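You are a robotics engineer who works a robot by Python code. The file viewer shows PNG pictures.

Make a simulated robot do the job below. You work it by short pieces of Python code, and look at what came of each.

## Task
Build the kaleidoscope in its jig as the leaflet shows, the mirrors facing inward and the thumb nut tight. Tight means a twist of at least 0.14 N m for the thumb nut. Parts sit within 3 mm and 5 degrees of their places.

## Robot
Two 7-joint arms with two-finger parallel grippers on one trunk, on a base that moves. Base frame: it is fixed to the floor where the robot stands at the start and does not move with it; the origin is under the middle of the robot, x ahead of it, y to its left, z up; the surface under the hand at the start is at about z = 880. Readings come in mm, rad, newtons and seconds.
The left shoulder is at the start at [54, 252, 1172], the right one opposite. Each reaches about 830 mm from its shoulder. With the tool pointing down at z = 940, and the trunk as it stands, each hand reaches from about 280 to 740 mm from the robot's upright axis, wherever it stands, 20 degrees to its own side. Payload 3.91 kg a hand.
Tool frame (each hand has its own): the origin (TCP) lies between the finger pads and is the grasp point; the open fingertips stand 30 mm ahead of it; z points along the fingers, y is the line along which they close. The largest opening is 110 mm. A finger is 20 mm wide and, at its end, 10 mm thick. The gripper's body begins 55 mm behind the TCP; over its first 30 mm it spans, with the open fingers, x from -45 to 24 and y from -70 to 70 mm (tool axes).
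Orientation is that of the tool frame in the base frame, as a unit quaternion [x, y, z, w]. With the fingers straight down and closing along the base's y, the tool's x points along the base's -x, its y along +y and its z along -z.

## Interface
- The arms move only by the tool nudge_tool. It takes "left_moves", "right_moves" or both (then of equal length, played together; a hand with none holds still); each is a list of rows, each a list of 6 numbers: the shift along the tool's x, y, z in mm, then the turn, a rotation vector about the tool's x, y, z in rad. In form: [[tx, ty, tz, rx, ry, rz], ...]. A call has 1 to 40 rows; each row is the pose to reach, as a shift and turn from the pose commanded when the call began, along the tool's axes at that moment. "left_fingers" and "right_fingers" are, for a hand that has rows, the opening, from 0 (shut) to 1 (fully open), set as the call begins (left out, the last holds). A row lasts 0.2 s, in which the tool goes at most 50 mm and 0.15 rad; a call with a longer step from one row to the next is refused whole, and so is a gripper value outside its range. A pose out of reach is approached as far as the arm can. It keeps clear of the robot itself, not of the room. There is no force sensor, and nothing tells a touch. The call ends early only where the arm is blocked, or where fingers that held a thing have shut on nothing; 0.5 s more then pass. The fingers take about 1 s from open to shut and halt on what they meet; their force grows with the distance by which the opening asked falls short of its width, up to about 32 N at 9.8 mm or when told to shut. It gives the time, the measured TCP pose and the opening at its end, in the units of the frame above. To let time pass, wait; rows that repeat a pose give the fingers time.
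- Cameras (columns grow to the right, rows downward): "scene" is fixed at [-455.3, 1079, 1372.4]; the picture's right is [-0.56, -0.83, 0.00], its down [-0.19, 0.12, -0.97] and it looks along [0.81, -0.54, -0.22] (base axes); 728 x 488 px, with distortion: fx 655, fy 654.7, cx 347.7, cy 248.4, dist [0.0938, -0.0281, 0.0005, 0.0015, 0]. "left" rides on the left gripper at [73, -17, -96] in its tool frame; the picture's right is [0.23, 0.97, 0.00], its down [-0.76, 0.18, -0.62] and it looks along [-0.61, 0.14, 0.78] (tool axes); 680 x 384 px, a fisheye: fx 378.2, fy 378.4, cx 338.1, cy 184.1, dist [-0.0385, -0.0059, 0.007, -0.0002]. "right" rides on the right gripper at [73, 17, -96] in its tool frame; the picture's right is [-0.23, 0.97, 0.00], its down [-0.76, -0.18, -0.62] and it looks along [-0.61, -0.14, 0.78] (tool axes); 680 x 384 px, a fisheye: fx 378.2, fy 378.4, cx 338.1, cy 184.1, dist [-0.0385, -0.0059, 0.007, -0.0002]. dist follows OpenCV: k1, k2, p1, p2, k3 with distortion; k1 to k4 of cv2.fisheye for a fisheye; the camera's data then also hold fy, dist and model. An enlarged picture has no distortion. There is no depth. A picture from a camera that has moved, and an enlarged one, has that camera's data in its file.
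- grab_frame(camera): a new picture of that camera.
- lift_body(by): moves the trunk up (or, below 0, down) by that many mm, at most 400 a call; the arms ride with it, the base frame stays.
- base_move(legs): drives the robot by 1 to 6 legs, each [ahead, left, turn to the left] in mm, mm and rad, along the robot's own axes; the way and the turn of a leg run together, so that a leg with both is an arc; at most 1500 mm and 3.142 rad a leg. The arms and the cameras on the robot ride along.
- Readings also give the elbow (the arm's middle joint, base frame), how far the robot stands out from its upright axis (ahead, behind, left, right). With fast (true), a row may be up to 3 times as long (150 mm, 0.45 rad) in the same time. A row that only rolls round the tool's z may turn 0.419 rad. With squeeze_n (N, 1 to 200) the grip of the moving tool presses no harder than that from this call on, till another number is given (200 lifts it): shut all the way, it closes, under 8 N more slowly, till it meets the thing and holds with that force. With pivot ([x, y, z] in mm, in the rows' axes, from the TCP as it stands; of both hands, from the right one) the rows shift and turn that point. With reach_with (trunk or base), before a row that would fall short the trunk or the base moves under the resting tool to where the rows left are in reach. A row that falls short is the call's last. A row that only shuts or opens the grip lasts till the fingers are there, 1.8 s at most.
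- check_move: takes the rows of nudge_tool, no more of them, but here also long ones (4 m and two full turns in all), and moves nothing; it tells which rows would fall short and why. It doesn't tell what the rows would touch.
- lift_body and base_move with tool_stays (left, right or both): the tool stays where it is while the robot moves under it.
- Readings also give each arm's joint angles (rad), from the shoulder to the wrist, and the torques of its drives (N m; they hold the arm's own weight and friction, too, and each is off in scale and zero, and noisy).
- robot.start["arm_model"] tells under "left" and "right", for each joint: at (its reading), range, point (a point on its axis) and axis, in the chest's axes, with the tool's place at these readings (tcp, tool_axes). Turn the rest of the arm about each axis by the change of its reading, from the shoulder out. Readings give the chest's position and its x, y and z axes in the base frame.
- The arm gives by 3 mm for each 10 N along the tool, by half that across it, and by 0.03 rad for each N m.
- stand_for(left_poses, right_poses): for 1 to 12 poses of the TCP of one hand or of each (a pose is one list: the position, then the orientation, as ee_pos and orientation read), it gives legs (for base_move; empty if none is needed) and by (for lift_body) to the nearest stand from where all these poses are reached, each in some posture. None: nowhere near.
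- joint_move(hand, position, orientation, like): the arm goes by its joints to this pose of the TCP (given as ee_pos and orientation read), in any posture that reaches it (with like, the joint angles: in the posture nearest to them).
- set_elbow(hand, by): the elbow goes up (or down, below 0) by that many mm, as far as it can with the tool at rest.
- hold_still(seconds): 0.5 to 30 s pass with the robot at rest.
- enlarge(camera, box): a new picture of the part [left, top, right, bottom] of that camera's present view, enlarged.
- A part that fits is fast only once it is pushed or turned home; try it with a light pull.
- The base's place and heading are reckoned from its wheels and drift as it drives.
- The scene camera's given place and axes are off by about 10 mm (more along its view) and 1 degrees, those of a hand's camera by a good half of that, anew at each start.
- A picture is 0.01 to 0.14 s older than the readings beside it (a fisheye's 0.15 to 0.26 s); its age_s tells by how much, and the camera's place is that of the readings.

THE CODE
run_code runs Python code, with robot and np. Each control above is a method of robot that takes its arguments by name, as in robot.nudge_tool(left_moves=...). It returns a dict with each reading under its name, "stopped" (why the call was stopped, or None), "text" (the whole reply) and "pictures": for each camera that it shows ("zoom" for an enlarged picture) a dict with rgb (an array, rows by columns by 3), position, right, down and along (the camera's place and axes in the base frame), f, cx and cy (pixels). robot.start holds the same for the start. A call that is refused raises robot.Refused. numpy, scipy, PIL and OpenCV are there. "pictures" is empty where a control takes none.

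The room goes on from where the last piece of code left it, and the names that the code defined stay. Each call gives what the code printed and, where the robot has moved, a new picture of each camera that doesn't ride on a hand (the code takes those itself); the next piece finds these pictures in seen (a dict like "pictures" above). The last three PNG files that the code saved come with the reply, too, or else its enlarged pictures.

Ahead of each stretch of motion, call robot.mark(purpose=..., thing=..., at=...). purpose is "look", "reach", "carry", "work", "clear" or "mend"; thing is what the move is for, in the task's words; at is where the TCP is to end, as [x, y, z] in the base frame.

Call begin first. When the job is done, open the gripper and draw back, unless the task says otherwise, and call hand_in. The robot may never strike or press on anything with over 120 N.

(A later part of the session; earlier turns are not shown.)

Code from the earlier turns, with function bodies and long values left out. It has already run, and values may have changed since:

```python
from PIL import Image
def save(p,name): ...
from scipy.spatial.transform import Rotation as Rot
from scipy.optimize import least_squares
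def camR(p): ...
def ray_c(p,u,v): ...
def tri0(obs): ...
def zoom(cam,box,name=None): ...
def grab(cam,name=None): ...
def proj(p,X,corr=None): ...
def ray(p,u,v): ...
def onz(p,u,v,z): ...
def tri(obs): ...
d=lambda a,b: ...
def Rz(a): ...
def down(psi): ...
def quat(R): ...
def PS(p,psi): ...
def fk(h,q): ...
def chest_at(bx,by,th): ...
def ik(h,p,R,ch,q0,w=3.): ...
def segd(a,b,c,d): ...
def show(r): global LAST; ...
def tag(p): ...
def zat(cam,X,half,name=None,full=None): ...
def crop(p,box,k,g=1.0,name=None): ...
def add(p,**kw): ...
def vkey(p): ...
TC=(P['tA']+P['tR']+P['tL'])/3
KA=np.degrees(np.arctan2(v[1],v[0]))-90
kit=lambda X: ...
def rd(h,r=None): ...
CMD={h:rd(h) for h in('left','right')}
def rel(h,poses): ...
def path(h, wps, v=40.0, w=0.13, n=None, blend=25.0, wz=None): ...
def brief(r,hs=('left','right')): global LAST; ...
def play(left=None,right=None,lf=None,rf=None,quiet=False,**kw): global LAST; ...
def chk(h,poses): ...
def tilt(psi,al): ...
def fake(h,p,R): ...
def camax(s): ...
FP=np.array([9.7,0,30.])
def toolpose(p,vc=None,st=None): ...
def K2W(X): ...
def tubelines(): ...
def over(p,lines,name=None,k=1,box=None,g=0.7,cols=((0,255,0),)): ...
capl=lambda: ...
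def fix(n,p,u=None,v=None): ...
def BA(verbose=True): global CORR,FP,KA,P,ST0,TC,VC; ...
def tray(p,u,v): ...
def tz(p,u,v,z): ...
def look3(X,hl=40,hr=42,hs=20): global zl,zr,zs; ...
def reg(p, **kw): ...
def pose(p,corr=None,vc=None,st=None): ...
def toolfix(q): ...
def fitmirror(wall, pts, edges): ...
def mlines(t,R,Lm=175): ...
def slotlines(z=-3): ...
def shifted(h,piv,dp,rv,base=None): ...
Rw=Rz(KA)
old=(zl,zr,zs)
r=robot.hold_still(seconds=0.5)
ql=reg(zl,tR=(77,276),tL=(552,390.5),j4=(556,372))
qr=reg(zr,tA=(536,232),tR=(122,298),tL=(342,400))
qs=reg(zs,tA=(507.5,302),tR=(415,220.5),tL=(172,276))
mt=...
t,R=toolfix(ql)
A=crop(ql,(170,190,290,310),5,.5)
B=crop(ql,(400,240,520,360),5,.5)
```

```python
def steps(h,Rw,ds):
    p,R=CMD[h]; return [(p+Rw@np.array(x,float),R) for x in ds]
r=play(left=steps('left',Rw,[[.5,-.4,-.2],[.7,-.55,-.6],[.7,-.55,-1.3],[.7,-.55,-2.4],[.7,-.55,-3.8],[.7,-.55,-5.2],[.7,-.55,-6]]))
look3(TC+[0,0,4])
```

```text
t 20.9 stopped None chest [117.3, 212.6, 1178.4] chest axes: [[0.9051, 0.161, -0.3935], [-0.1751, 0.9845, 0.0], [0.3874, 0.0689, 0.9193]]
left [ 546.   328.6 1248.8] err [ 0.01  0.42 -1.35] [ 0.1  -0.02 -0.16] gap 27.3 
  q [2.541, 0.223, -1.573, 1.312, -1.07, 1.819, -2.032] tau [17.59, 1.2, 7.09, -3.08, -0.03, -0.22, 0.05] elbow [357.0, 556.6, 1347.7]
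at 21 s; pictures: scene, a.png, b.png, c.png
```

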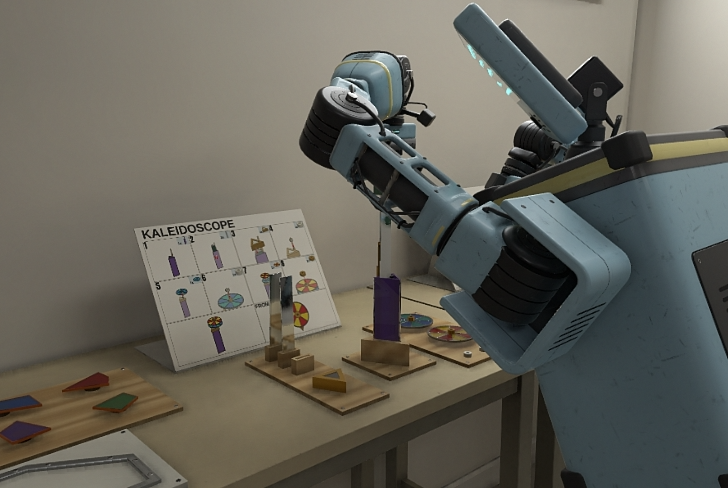

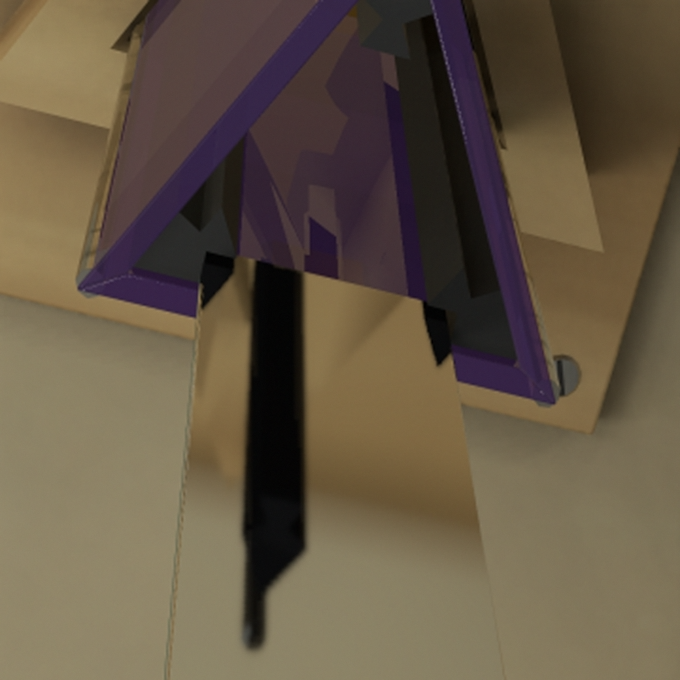

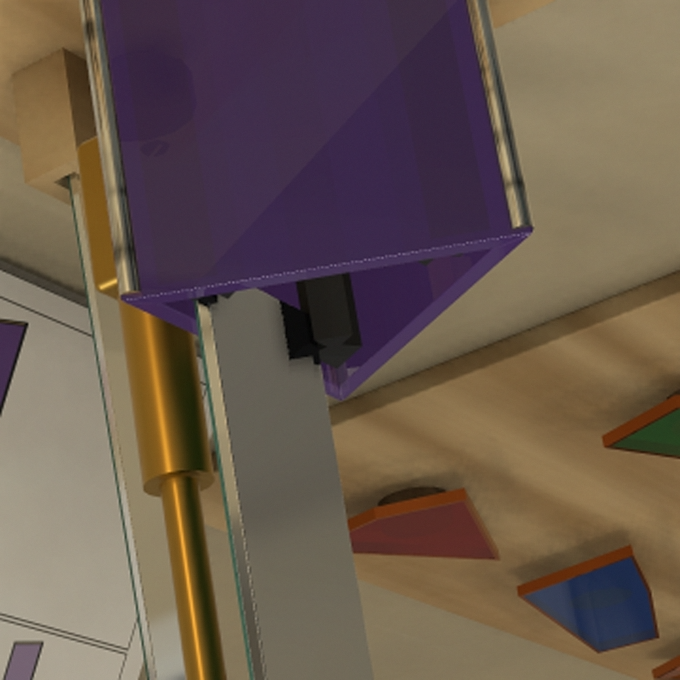

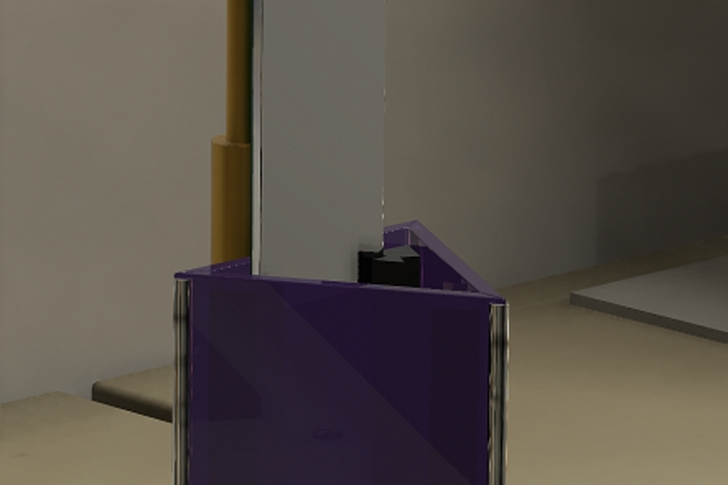

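```python
p,R=CMD['left']
r=play(left=path('left',[(p+Rw@[0,0.1,-146],R)],v=16))
look3(TC+[0,0,10],hl=85)
```

```text
t 23.4 stopped None chest [116.8, 213.8, 1179.4] chest axes: [[0.9044, 0.1608, -0.3953], [-0.1751, 0.9846, -0.0001], [0.3892, 0.0693, 0.9186]]
left [ 546.   327.4 1104. ] err [ 0.03 -0.88 -0.15] [-0.01 -0.15 -0.16] gap 27.3 
  q [2.346, 0.305, -1.681, 1.604, -1.232, 1.564, -1.906] tau [18.34, 1.12, 8.55, -2.06, 0.16, -0.17, 0.02] elbow [379.3, 586.8, 1286.3]
at 23 s; pictures: scene, a.png, b.png, c.png
```

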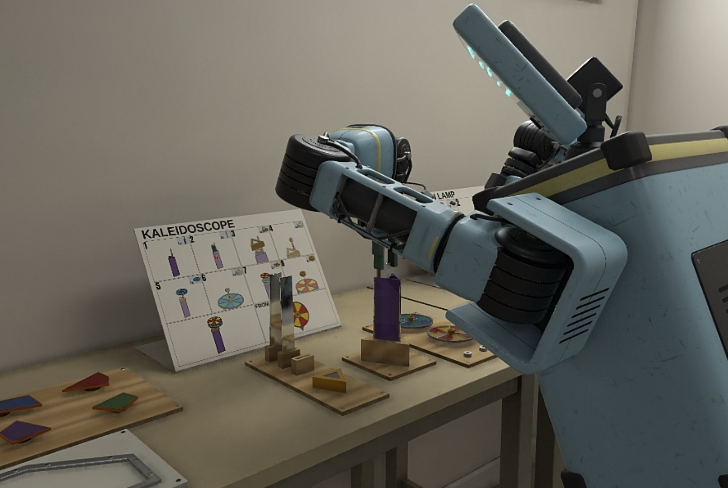

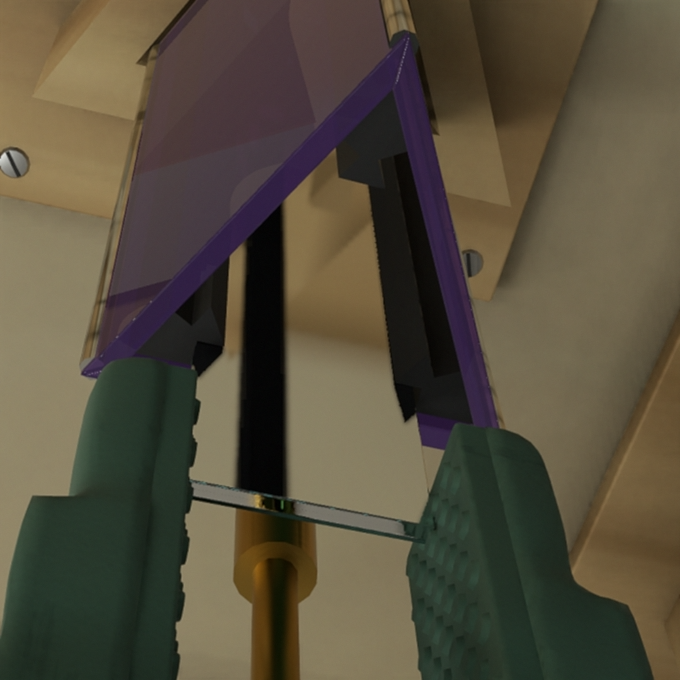

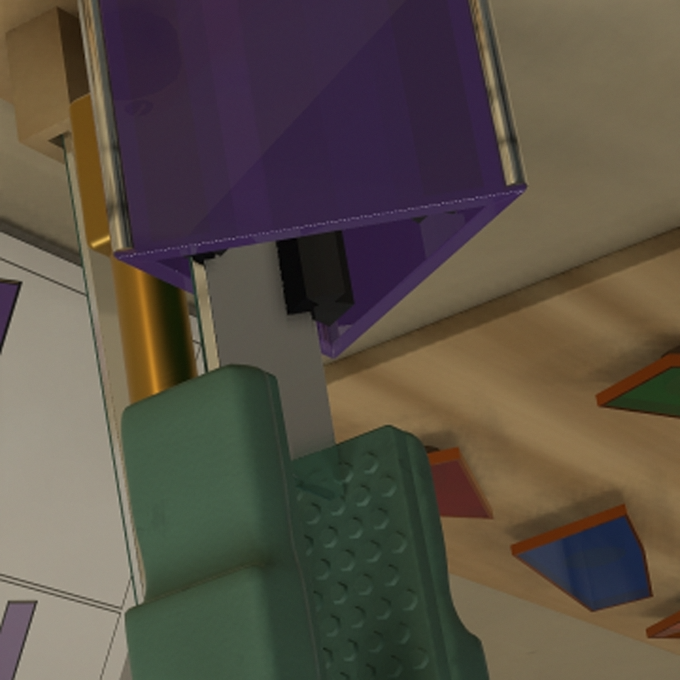

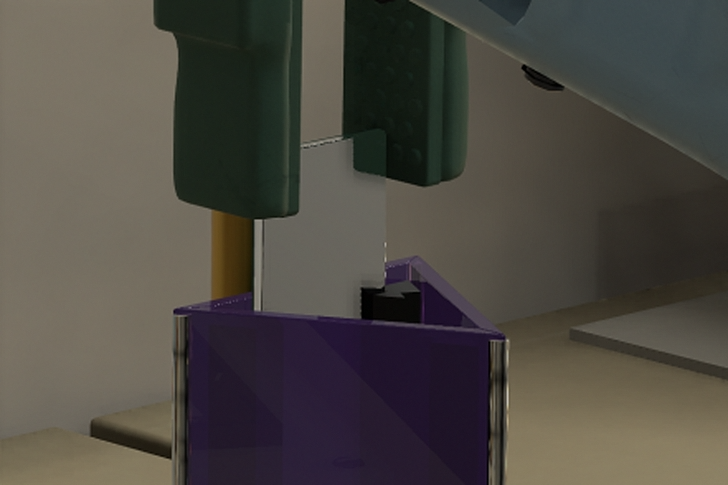

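```python
qs=reg(zs,tA=(508,336),tR=(415,255),tL=(172,310))
def onplane(p,u,v,n,c):
    o,d_=ray(p,u,v); return o+d_*((c-o)@n)/(d_@n)
print(kit(onplane(qs,386,128,Rw[:,1],K2W([0,-13.85,0]))),kit(onplane(qs,299,214,Rw[:,1],K2W([0,14,0]))))
r=play(left=steps('left',Rw,[[0,0,-3.5],[0,0,-7.5],[0,0,-10.5],[0,0,-12.5],[0,0,-13.7],[0,0,-14.3]]))
look3(TC+[0,0,10],hl=85)
```

```text
scene reg [ 0.89  0.07 -0.37] [ 0.01  0.   -0.02] [0.23 0.16 0.07]
[  9.41 -13.85  24.74] [ 0.99 14.   16.3 ]
t 24.7 stopped None chest [118.2, 212.8, 1180.7] chest axes: [[0.9055, 0.161, -0.3927], [-0.1751, 0.9846, -0.0001], [0.3866, 0.0688, 0.9197]]
left [ 544.4  327.  1091.8] err [-1.57 -1.28  1.95] [-0.01 -0.15 -0.16] gap 27.3 
  q [2.334, 0.307, -1.709, 1.62, -1.243, 1.527, -1.902] tau [17.05, 0.12, 7.9, -2.35, -0.06, -0.13, 0.05] elbow [381.2, 589.8, 1285.5]
at 25 s; pictures: scene, a.png, b.png, c.png
```

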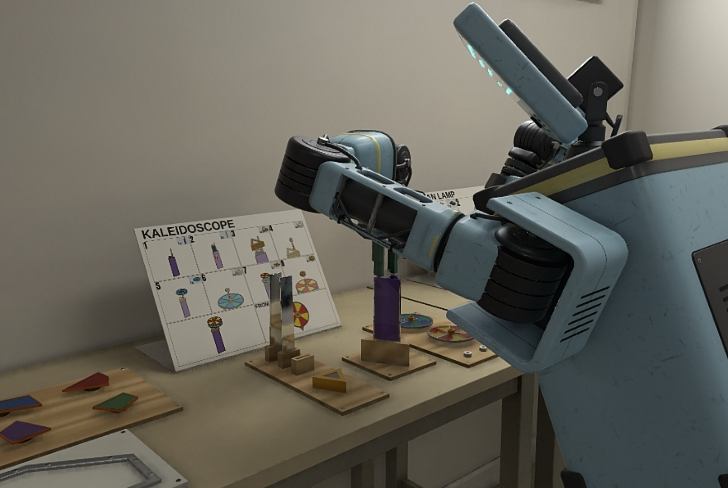

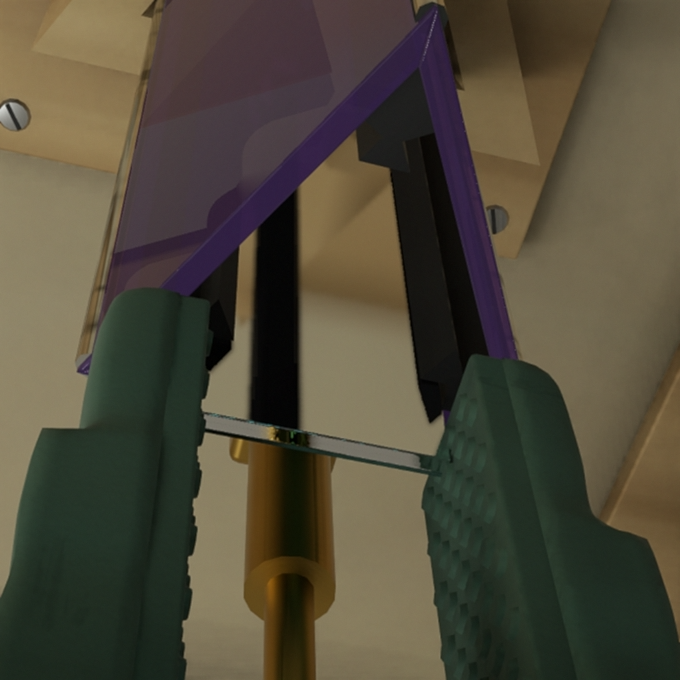

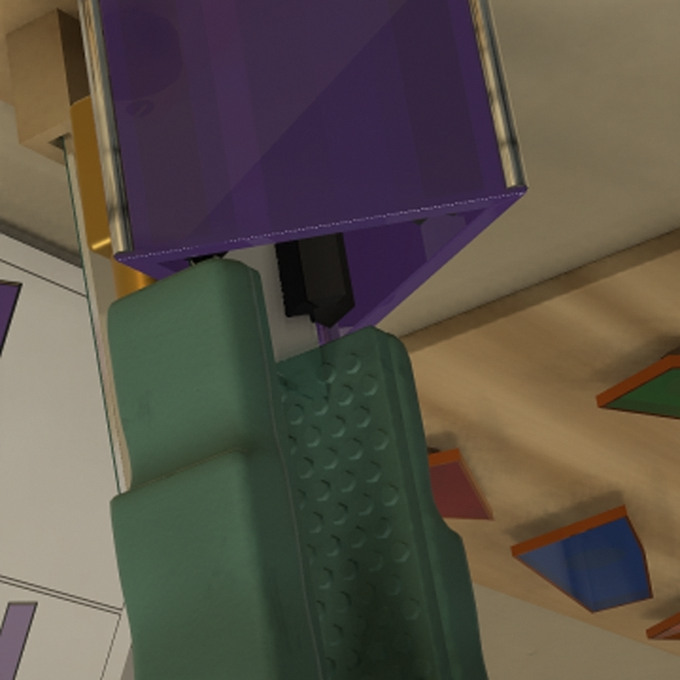

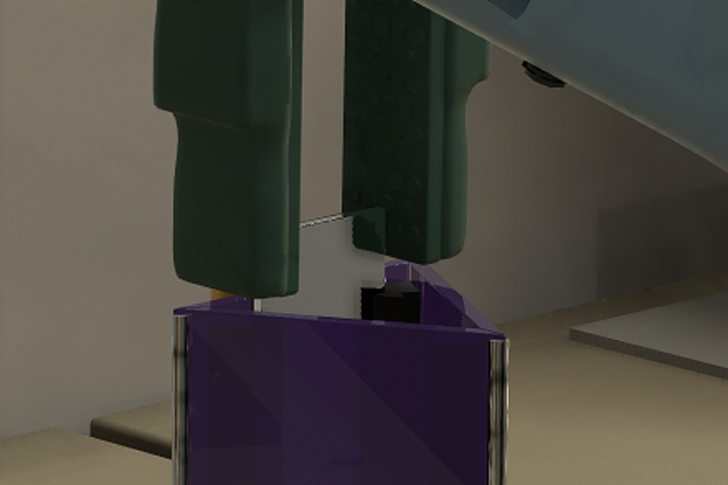

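```python
SEAT1=CMD['left']
M2=(P['M2R']+P['M2L'])/2; kx,ky=Rw[:,0],Rw[:,1]
def lean(a): return Rot.from_rotvec(np.radians(a)*ky).as_matrix()
Rg=lean(1.0)@down(KA+90); g2=M2-1.3*kx-Rg[:,2]*21+[-.6,1.2,.2]
p,R=CMD['left']
pa=path('left',[(p+Rw@[-2,0,30],R),(p+Rw@[-8,45,62],down(KA+15)),(g2-Rg[:,2]*48,Rg),(g2,Rg)],v=30,w=0.14,blend=18)
for q,Q in pa: print(kit(q+Q[:,2]*30),round(np.degrees(np.arctan2(Q[1,1],Q[0,1]))-90))
chk('left',pa)
```

```text
[ 9.94  0.75 14.17] 8
[ 8.14  5.59 34.61] 9
[ 4.95 27.63 51.82] 17
[ 5.78 47.89 63.11] 24
[15.8  61.42 62.54] 32
[26.73 74.26 60.79] 40
[37.66 87.09 59.03] 47
[48.58 99.92 57.27] 55
[ 59.51 112.74  55.51] 63
[ 70.43 125.55  53.75] 70
[ 81.36 138.35  52.  ] 78
[ 92.29 151.15  50.24] 86
[103.18 163.89  48.38] -267
[108.68 170.6   33.8 ] -262
[108.39 170.73  11.06] -262
[108.19 170.73  -0.44] -262
every row is in reach
at 25 s; pictures: scene
```

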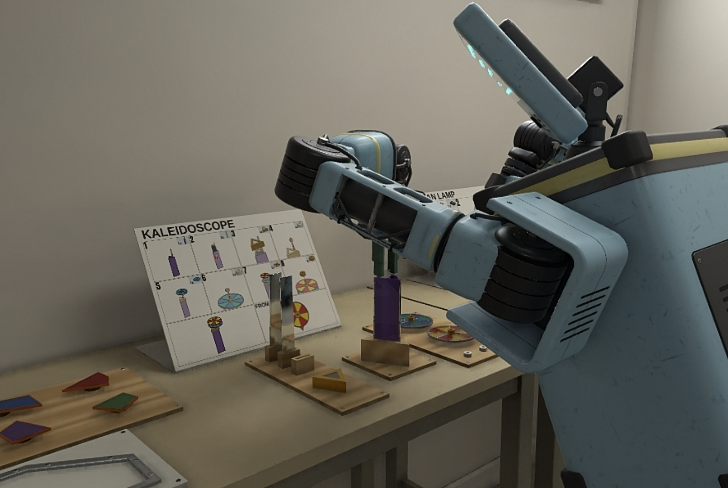

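```python
pa=path('left',[(p+Rw@[-2,0,36],R),(p+Rw@[-8,42,70],down(KA+13)),(g2-Rg[:,2]*48,Rg),(g2,Rg)],v=28,w=0.14,blend=18)
robot.mark(purpose='clear',thing='first mirror',at=[float(x) for x in p+[0,0,36]])
r=play(left=[CMD['left']],lf=35,quiet=True); print(r['left_finger_gap'])
robot.mark(purpose='reach',thing='second mirror',at=[float(x) for x in g2])
r=play(left=pa)
zl=zat('left',M2,100,'a.png'); zr=zat('right',M2,32,'b.png'); zs=zat('scene',M2,20,'c.png')
```

```text
35.3
t 29.3 stopped None chest [117.2, 214.3, 1177.6] chest axes: [[0.9032, 0.1606, -0.3979], [-0.1751, 0.9845, 0.0], [0.3918, 0.0697, 0.9174]]
left [ 620.2  509.2 1088.2] err [-0.89 -0.54  1.49] [-0.02  0.05 -0.09] gap 35.3 
  q [2.391, 0.501, -1.932, 1.306, -1.175, 1.536, -0.887] tau [19.71, -0.68, 7.76, -2.44, -0.03, 0.02, 0.0] elbow [347.8, 649.2, 1280.4]
at 29 s; pictures: scene, a.png, b.png, c.png
```

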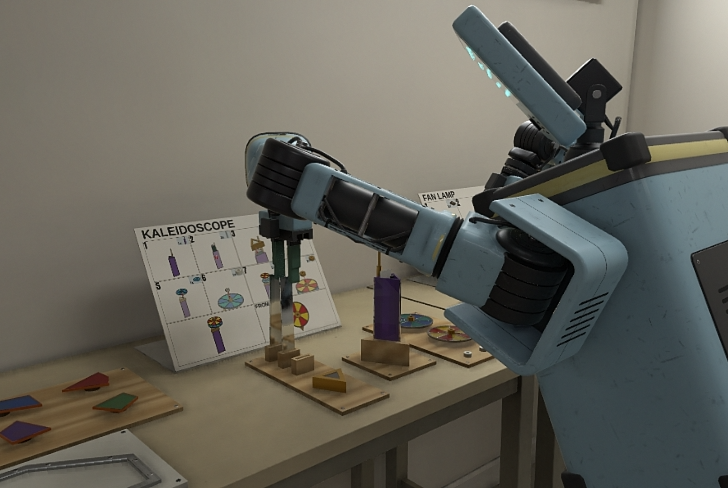

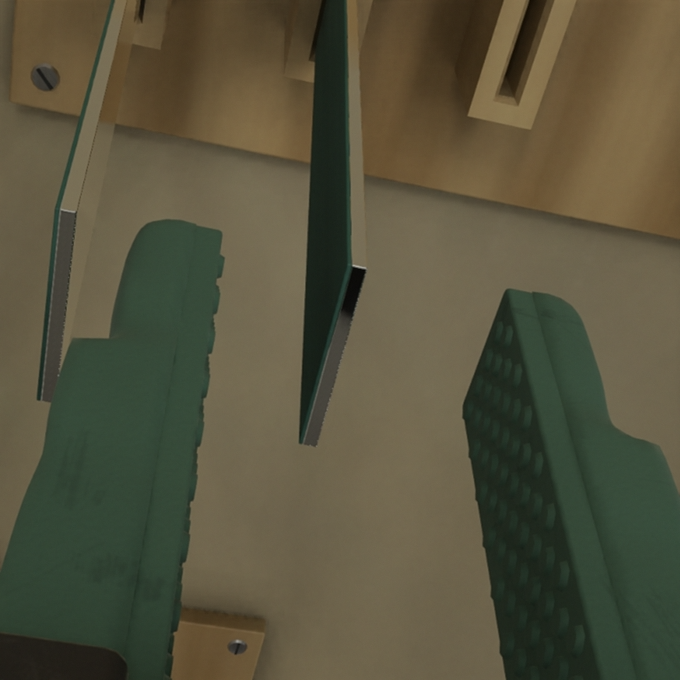

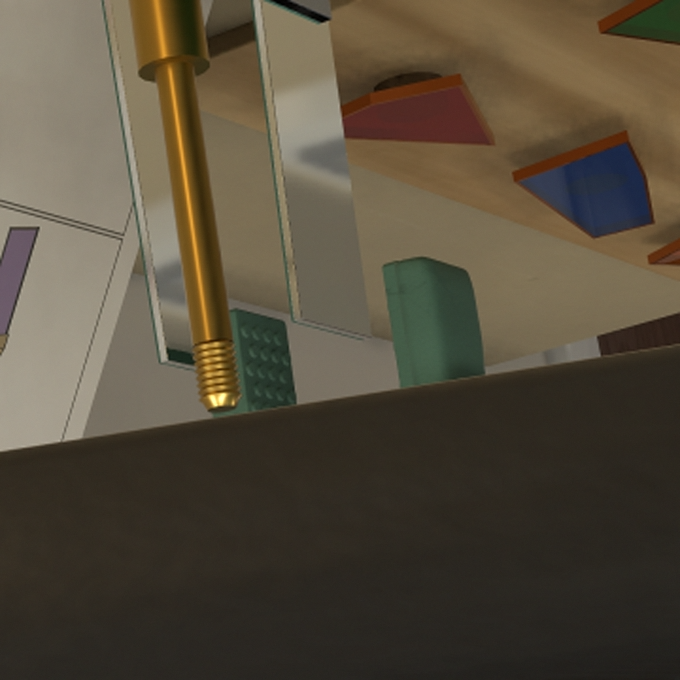

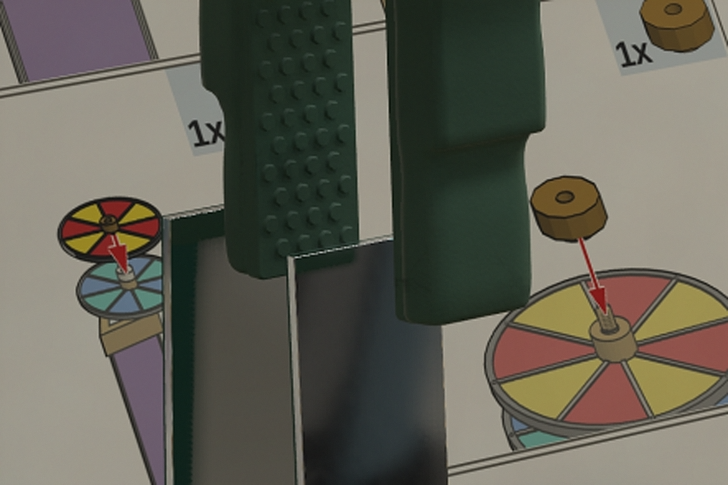

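```python
def fingerfit(obs,gap,R,t0):
    def f(x):
        r=[]
        for p,sx,sy,u,v in obs:
            o,d_=ray(p,u,v); r+=list(np.cross(d_,t0+x+R@[sx*FP[0],sy*(gap/2+FP[1]),FP[2]]-o))
        return np.r_[r,x*.02]
    s=least_squares(f,np.zeros(3)); return t0+s.x
p,R=CMD['left']
t=fingerfit([(zs,-1,-1,262,278),(zs,1,-1,358,261),(zs,-1,1,396,320)],35.3,R,p); print(t-p,R.T@(M2-t),proj(zs,P['M2L']))
for z in (21,22,23): print(tz(zl,358.5,266.5,z),tz(zl,307.5,444.5,z))
```

```text
[ 4.45 -4.65  0.09] [-3.93  2.06 21.32] [290.74 256.86]
[13.33 -2.32 21.  ] [-13.98  -2.48  21.  ]
[12.79 -2.16 22.  ] [-14.74  -2.31  22.  ]
[12.25 -2.   23.  ] [-15.51  -2.15  23.  ]
at 29 s; pictures: none, as the robot has not moved
```

```python
p,R=CMD['left']
r=play(left=[(p+R@[-1.0,-.6,1.1],R),(p+R@[-1.4,-.8,1.6],R)],lf=8,quiet=True); print(r['left_finger_gap'])
r=play(left=[CMD['left']],lf=0,squeeze_n=14)
zl=tag(zoom('left',[250,0,430,215],'a.png')); zs=tag(zoom('scene',[210,255,385,375],'c.png'))
```

```text
19.0
t 31.2 stopped None chest [117.3, 214.3, 1177.6] chest axes: [[0.9033, 0.1606, -0.3979], [-0.1751, 0.9846, 0.0], [0.3918, 0.0697, 0.9174]]
left [ 621.   511.3 1085.1] err [-0.67  0.07  0.  ] [-0.02  0.05 -0.09] gap 1.7 
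  q [2.386, 0.503, -1.934, 1.304, -1.176, 1.532, -0.89] tau [19.73, -0.89, 7.63, -2.6, 0.0, 0.02, 0.04] elbow [349.8, 648.5, 1278.4]
at 31 s; pictures: scene, a.png, c.png
```

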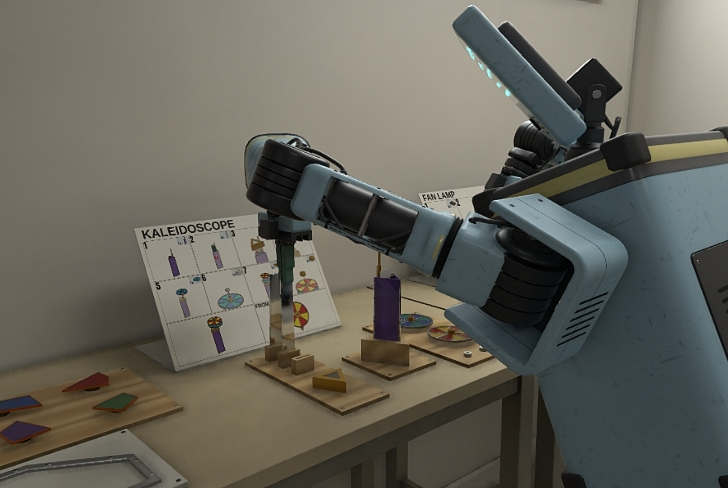

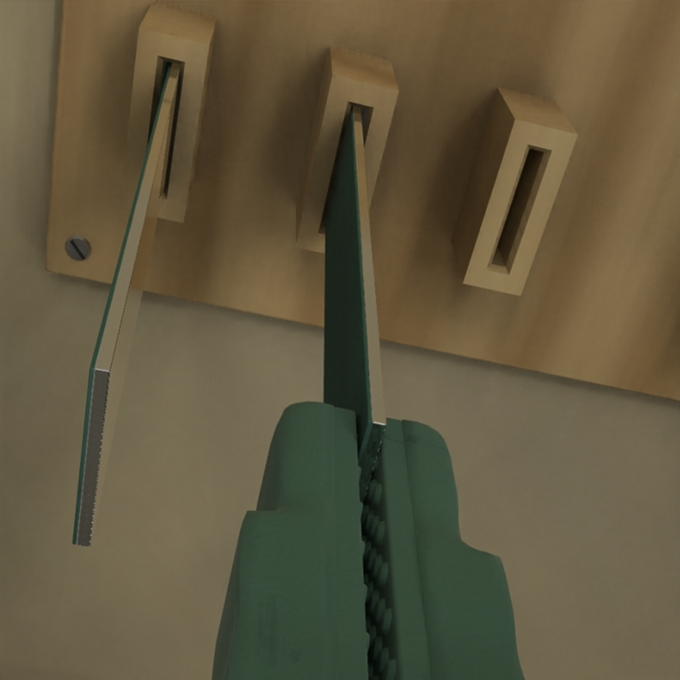

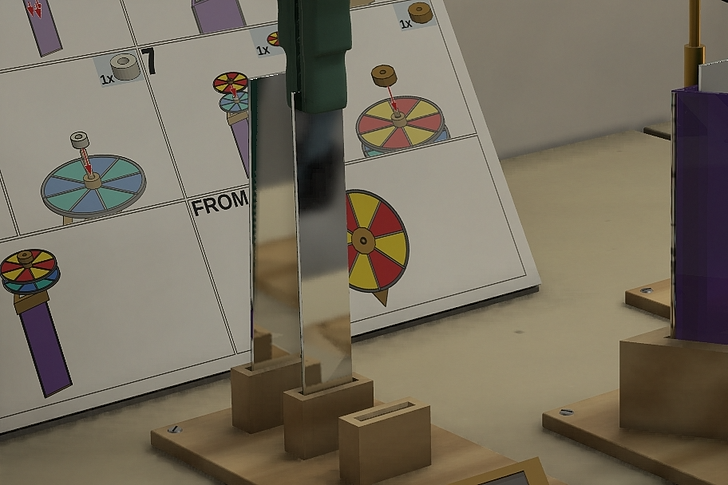

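```python
def W2(wall,x): return TC+Rz(KA+wall)@np.array(x,float)
p0,R0c=CMD['left']; Rv=down(KA+210); off=Rz(KA)@[-1,.7,0]
hov=W2(120,[11.6,0,204])+off
pa=path('left',[(p0-R0c[:,2]*60,R0c),(W2(120,[45,-22,218]),down(KA+203)),(hov+[0,0,12],Rv),(hov+[0,0,3],Rv)],v=26,w=0.14,blend=20)+[(hov+[0,0,.8],Rv),(hov,Rv)]
for q,Q in pa: print(kit(q+Q[:,2]*198),round(np.degrees(np.arctan2(Q[1,1],Q[0,1]))-90))
c=robot.check_move(left_moves=rel('left',pa)); print(c['text'])
if c['text'].startswith('every'):
    robot.mark(purpose='carry',thing='second mirror',at=[float(x) for x in W2(120,[11.4,0,33])])
    r=play(left=pa); look3(TC+[0,0,6],hl=42)
```

```text
[ 106.21  172.13 -159.71] -262
[ 106.57  172.13 -139.08] -262
[ 105.87  170.96 -115.55] -262
[ 100.21  164.4  -102.03] -255
[ 92.38 155.59 -92.88] -248
[ 84.58 146.81 -83.72] -240
[ 76.8  138.07 -74.56] -232
[ 69.04 129.36 -65.4 ] -224
[ 61.29 120.69 -56.24] -216
[ 53.55 112.05 -47.08] -208
[ 45.81 103.46 -37.92] -200
[ 38.07  94.91 -28.76] -192
[ 30.31  86.39 -19.6 ] -184
[ 22.54  77.91 -10.44] -176
[14.75 69.47 -1.28] -168
[ 6.94 61.06  7.88] -160
[-0.62 51.85 16.53] -152
[-4.93 32.6  19.11] -146
[-6.65 12.52 17.63] -143
[-6.8  10.75  9.  ] -142
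[-6.8  10.75  6.8 ] -142
[-6.8  10.75  6.  ] -142
every row is in reach
t 35.8 stopped None chest [117.1, 213.7, 1178.6] chest axes: [[0.9045, 0.1609, -0.3949], [-0.1751, 0.9845, 0.0], [0.3888, 0.0691, 0.9187]]
left [ 528.2  335.1 1261.5] err [ 0.62 -0.88  0.34] [ 0.04 -0.11 -0.35] gap 1.7 
  q [2.784, 0.23, -1.883, 1.365, -0.794, 1.658, 1.518] tau [15.19, 2.77, 5.92, -4.64, -0.06, 0.09, 0.0] elbow [314.1, 552.9, 1404.5]
at 36 s; pictures: scene, a.png, b.png, c.png
```

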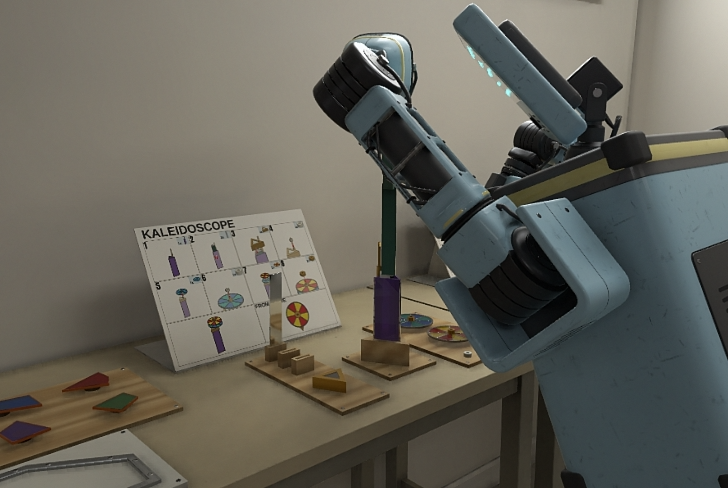

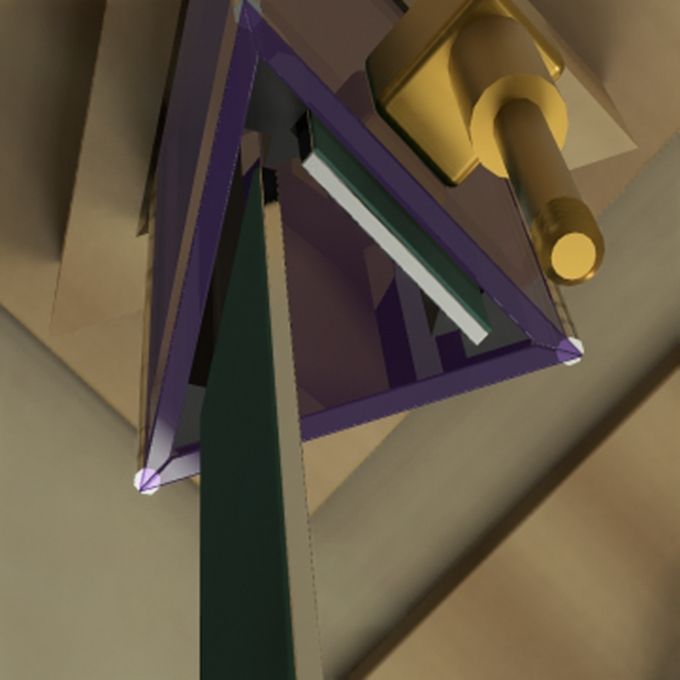

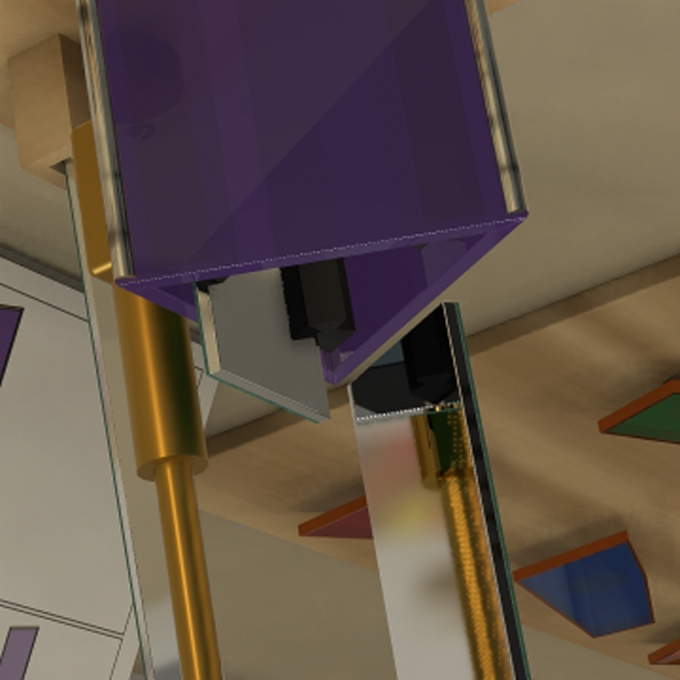

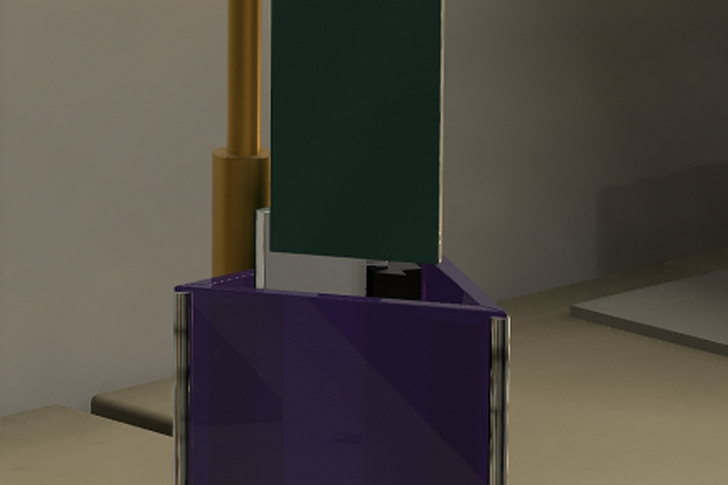

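```python
ql=reg(zl,tA=(140,492),tR=(583,355),sh=(519,127),tip=(573,256)); qr=reg(zr,tA=(528.5,217),tR=(114.5,283),tL=(335,385)); qs=reg(zs,tA=(508,314),tL=(173,287.5),sh=(244,153))
mt,mR=fitmirror(120,[(ql,1,-1,0,258,161),(ql,1,1,0,201,415),(qr,-1,1,0,443,301),(qr,1,1,0,457,305),(qr,-1,-1,0,348,385),(qs,1,-1,0,270,252),(qs,1,1,0,440,264)],
 [(ql,1,-1,294,679),(ql,-1,-1,324,679),(ql,-1,-1,280,205),(ql,1,1,200,679),(qr,-1,1,513,679),(qr,1,1,530,679),(qr,-1,-1,398,679),(qs,1,-1,271,0),(qs,1,1,441,0),(qs,-1,1,445,0)])
t,R=toolfix(ql); Rw=Rz(KA+120); print('tool',Rw.T@(t-TC),t-CMD['left'][0],np.degrees(Rot.from_matrix(R@CMD['left'][1].T).as_rotvec()),'bottom in tool',R.T@(mt-t))
over(ql,tubelines()+slotlines()+mlines(mt,mR),'a.png',2,(110,0,610,510),0.6)
A=over(qs,tubelines()+mlines(mt,mR),None,2,(150,150,550,350));B=over(qr,tubelines()+mlines(mt,mR),None,2,(140,200,540,450)); Image.fromarray(np.vstack([A,B])).save('b.png')
```

```text
left reg [1.15 0.88 3.17] [ 0.01 -0.1   0.18] [0.13 0.14 0.15 0.15]
right reg [ 0.74 -0.82 -0.16] [ 0.1  -0.65  1.01] [0.29 0.16 0.34]
scene reg [ 0.26 -0.01 -0.29] [-0.    0.    0.01] [0.06 0.11 0.45]
bottom (n,t,z) [10.18  0.92  6.54] rot deg [-0.04  0.1  -0.33] half width 14.01312770627224 
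res [0.34 0.21 0.3  0.7  0.22 0.64 0.52] [ 0.04  0.07  0.21  0.05 -0.03  0.31  0.26 -0.03 -0.02 -0.1 ]
tool [ 10.53   1.05 205.29] [ 0.91 -2.05  1.29] [-0.   -0.27 -0.03] bottom in tool [ -0.61  -0.23 198.75]
at 36 s; pictures: a.png, b.png
```

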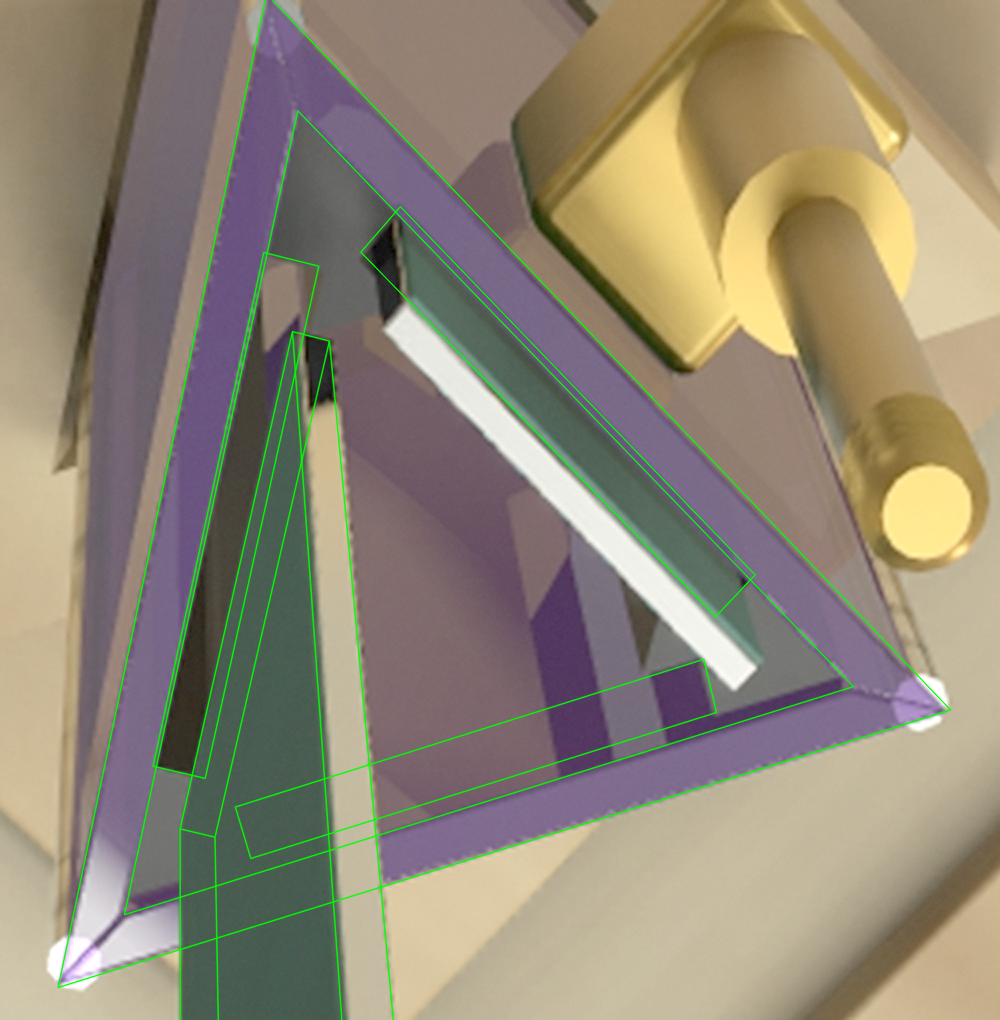

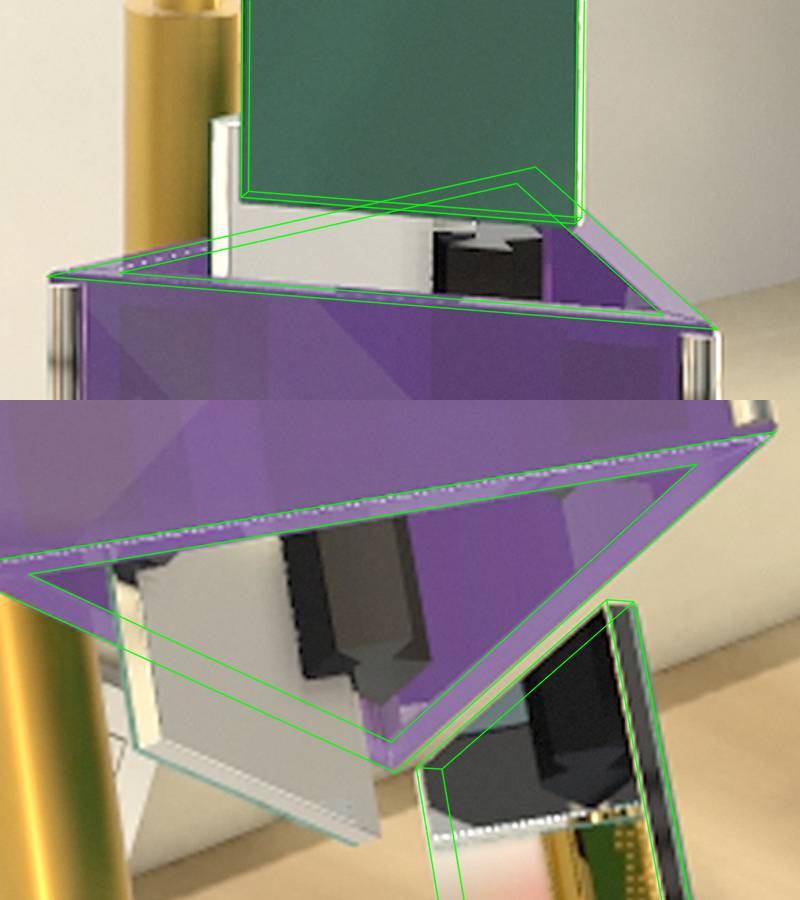

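```python
r=play(left=steps('left',Rw,[[.6,-.4,-1.5],[1.15,-.8,-4],[1.15,-.8,-6.2],[1.15,-.8,-7.3],[1.15,-.8,-7.7]]))
look3(TC+[0,0,6],hl=42)
```

```text
t 36.9 stopped None chest [116.9, 213.7, 1178.6] chest axes: [[0.9046, 0.1609, -0.3948], [-0.1751, 0.9846, 0.0], [0.3887, 0.0691, 0.9188]]
left [ 528.6  336.6 1253.6] err [ 1.09 -0.78  0.14] [-0.03 -0.25 -0.35] gap 1.7 
  q [2.775, 0.241, -1.887, 1.391, -0.803, 1.639, 1.525] tau [15.6, 2.69, 5.99, -4.38, -0.09, 0.0, 0.03] elbow [316.0, 557.9, 1399.4]
at 37 s; pictures: scene, a.png, b.png, c.png
```

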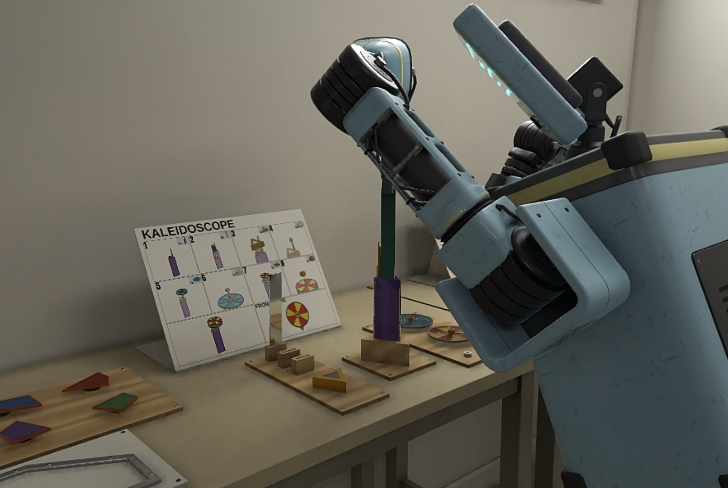

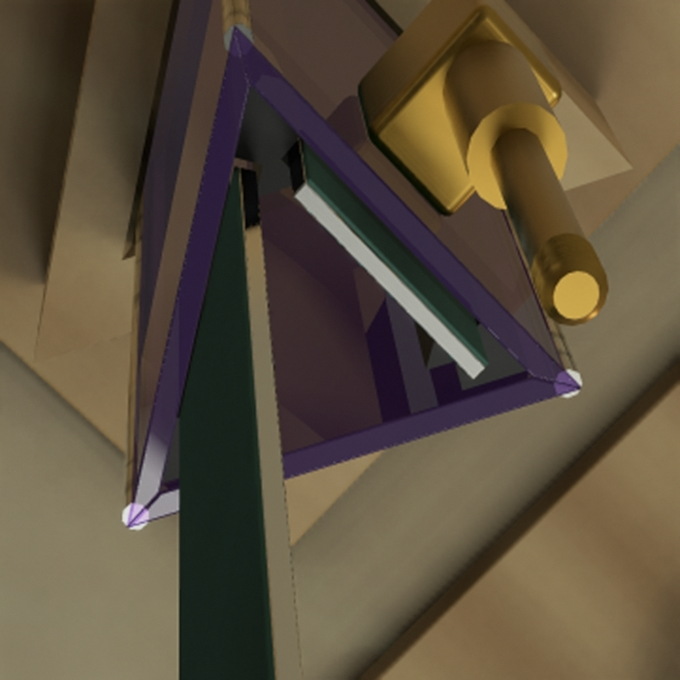

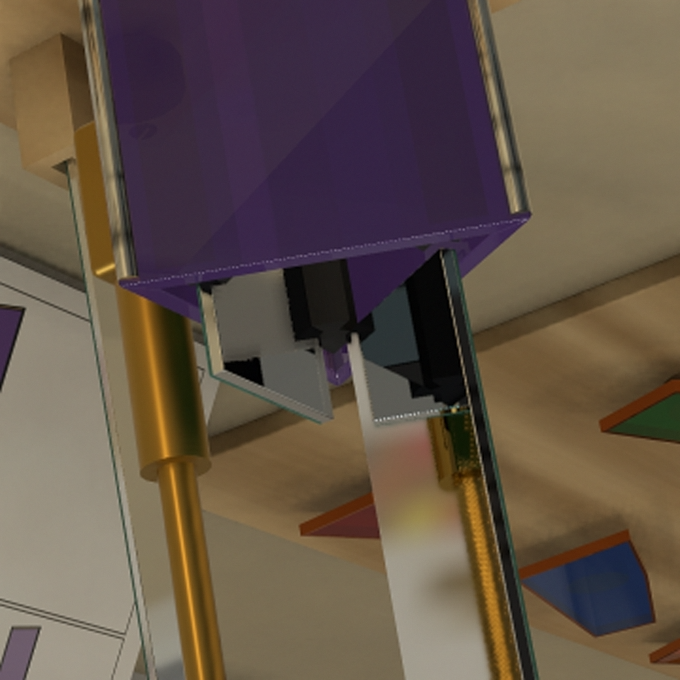

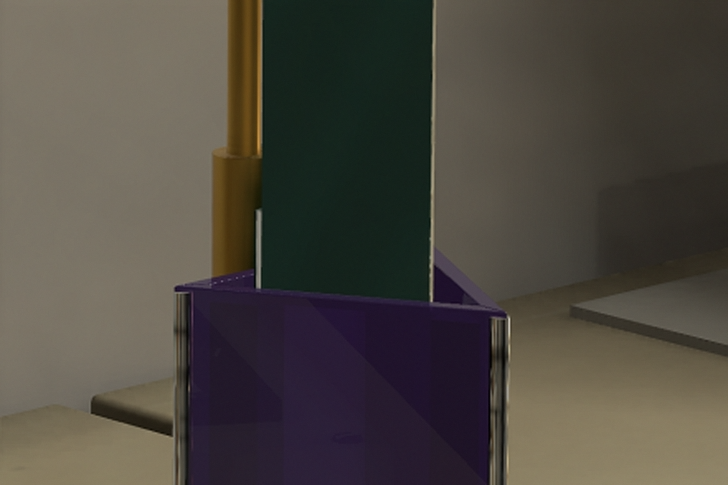

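```python
r=play(left=steps('left',Rw,[[.15,0,-.6],[.2,0,-1.5],[.2,0,-2.8],[.2,0,-4.2],[.2,0,-5.4]]))
look3(TC+[0,0,6],hl=42)
```

```text
t 38.2 stopped None chest [116.9, 213.7, 1178.6] chest axes: [[0.9046, 0.1609, -0.3948], [-0.1751, 0.9846, 0.0], [0.3887, 0.0691, 0.9188]]
left [ 528.3  337.7 1248.6] err [0.91 0.16 0.54] [-0.03 -0.25 -0.35] gap 1.7 
  q [2.77, 0.246, -1.89, 1.407, -0.808, 1.628, 1.529] tau [15.57, 2.69, 6.11, -4.77, -0.06, 0.08, 0.03] elbow [317.4, 562.3, 1399.8]
at 38 s; pictures: scene, a.png, b.png, c.png
```

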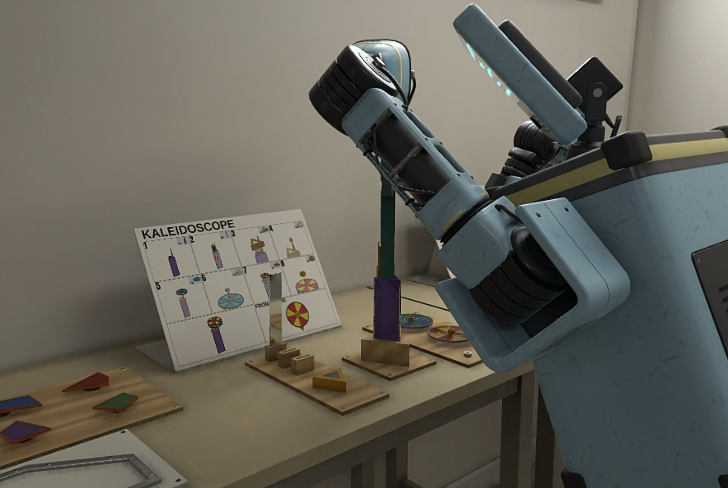

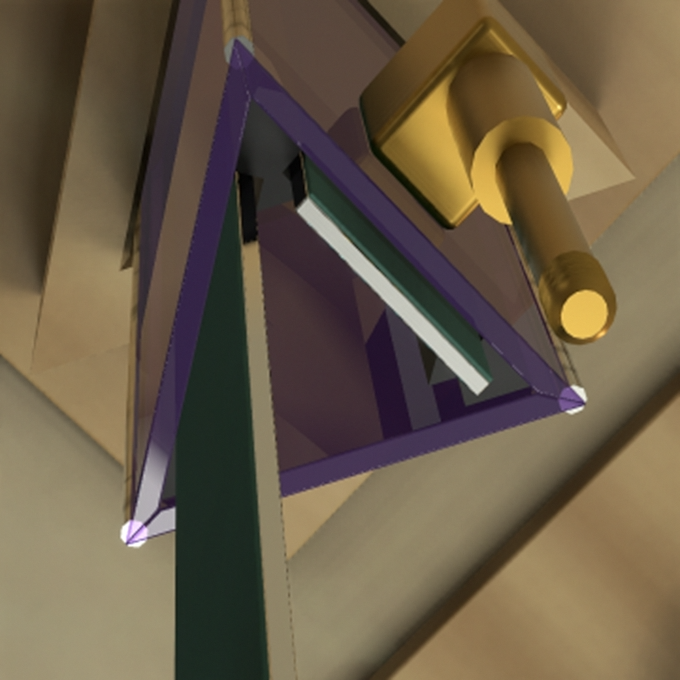

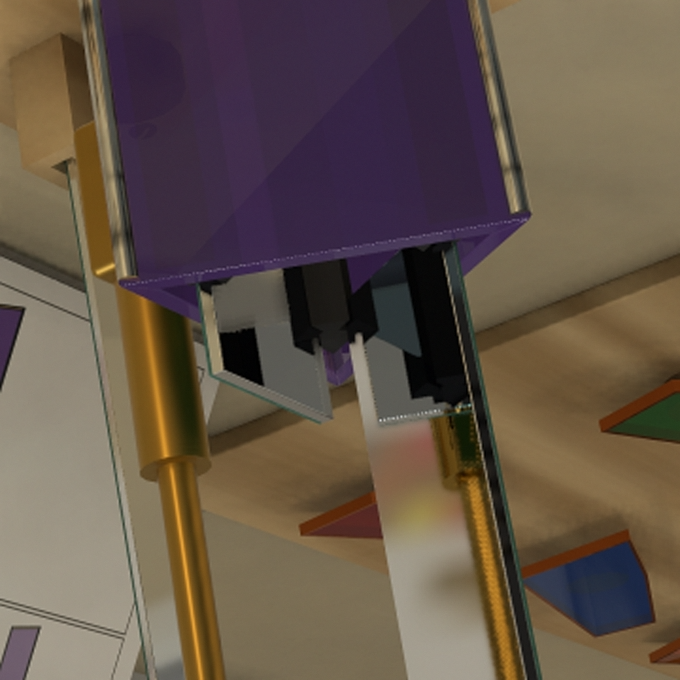

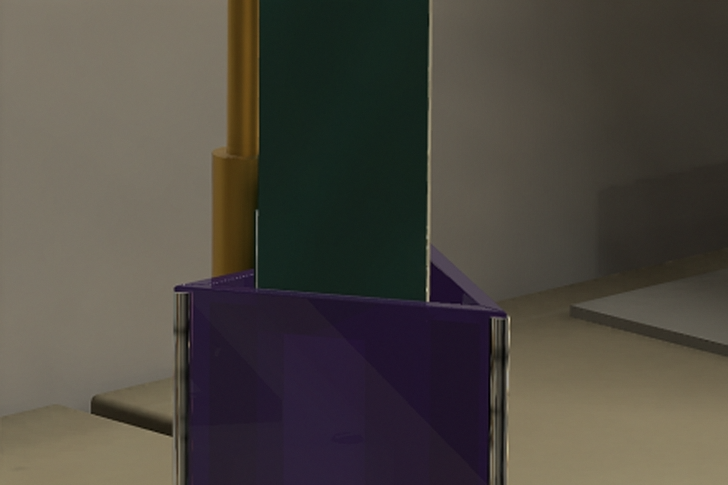

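```python
p,R=CMD['left']
r=play(left=path('left',[(p+Rw@[-.3,0.2,-147],R)],v=16))
look3(TC+[0,0,10],hl=85)
```

```text
t 40.8 stopped None chest [116.8, 213.7, 1178.9] chest axes: [[0.9048, 0.1609, -0.3942], [-0.1751, 0.9845, 0.0], [0.3881, 0.0691, 0.919]]
left [ 527.7  336.7 1101.3] err [ 0.28 -0.48  0.24] [ 0.04 -0.11 -0.35] gap 1.7 
  q [2.555, 0.307, -1.941, 1.691, -1.037, 1.36, 1.696] tau [16.74, 1.59, 7.58, -3.26, 0.11, 0.04, 0.0] elbow [348.4, 585.1, 1342.5]
at 41 s; pictures: scene, a.png, b.png, c.png
```

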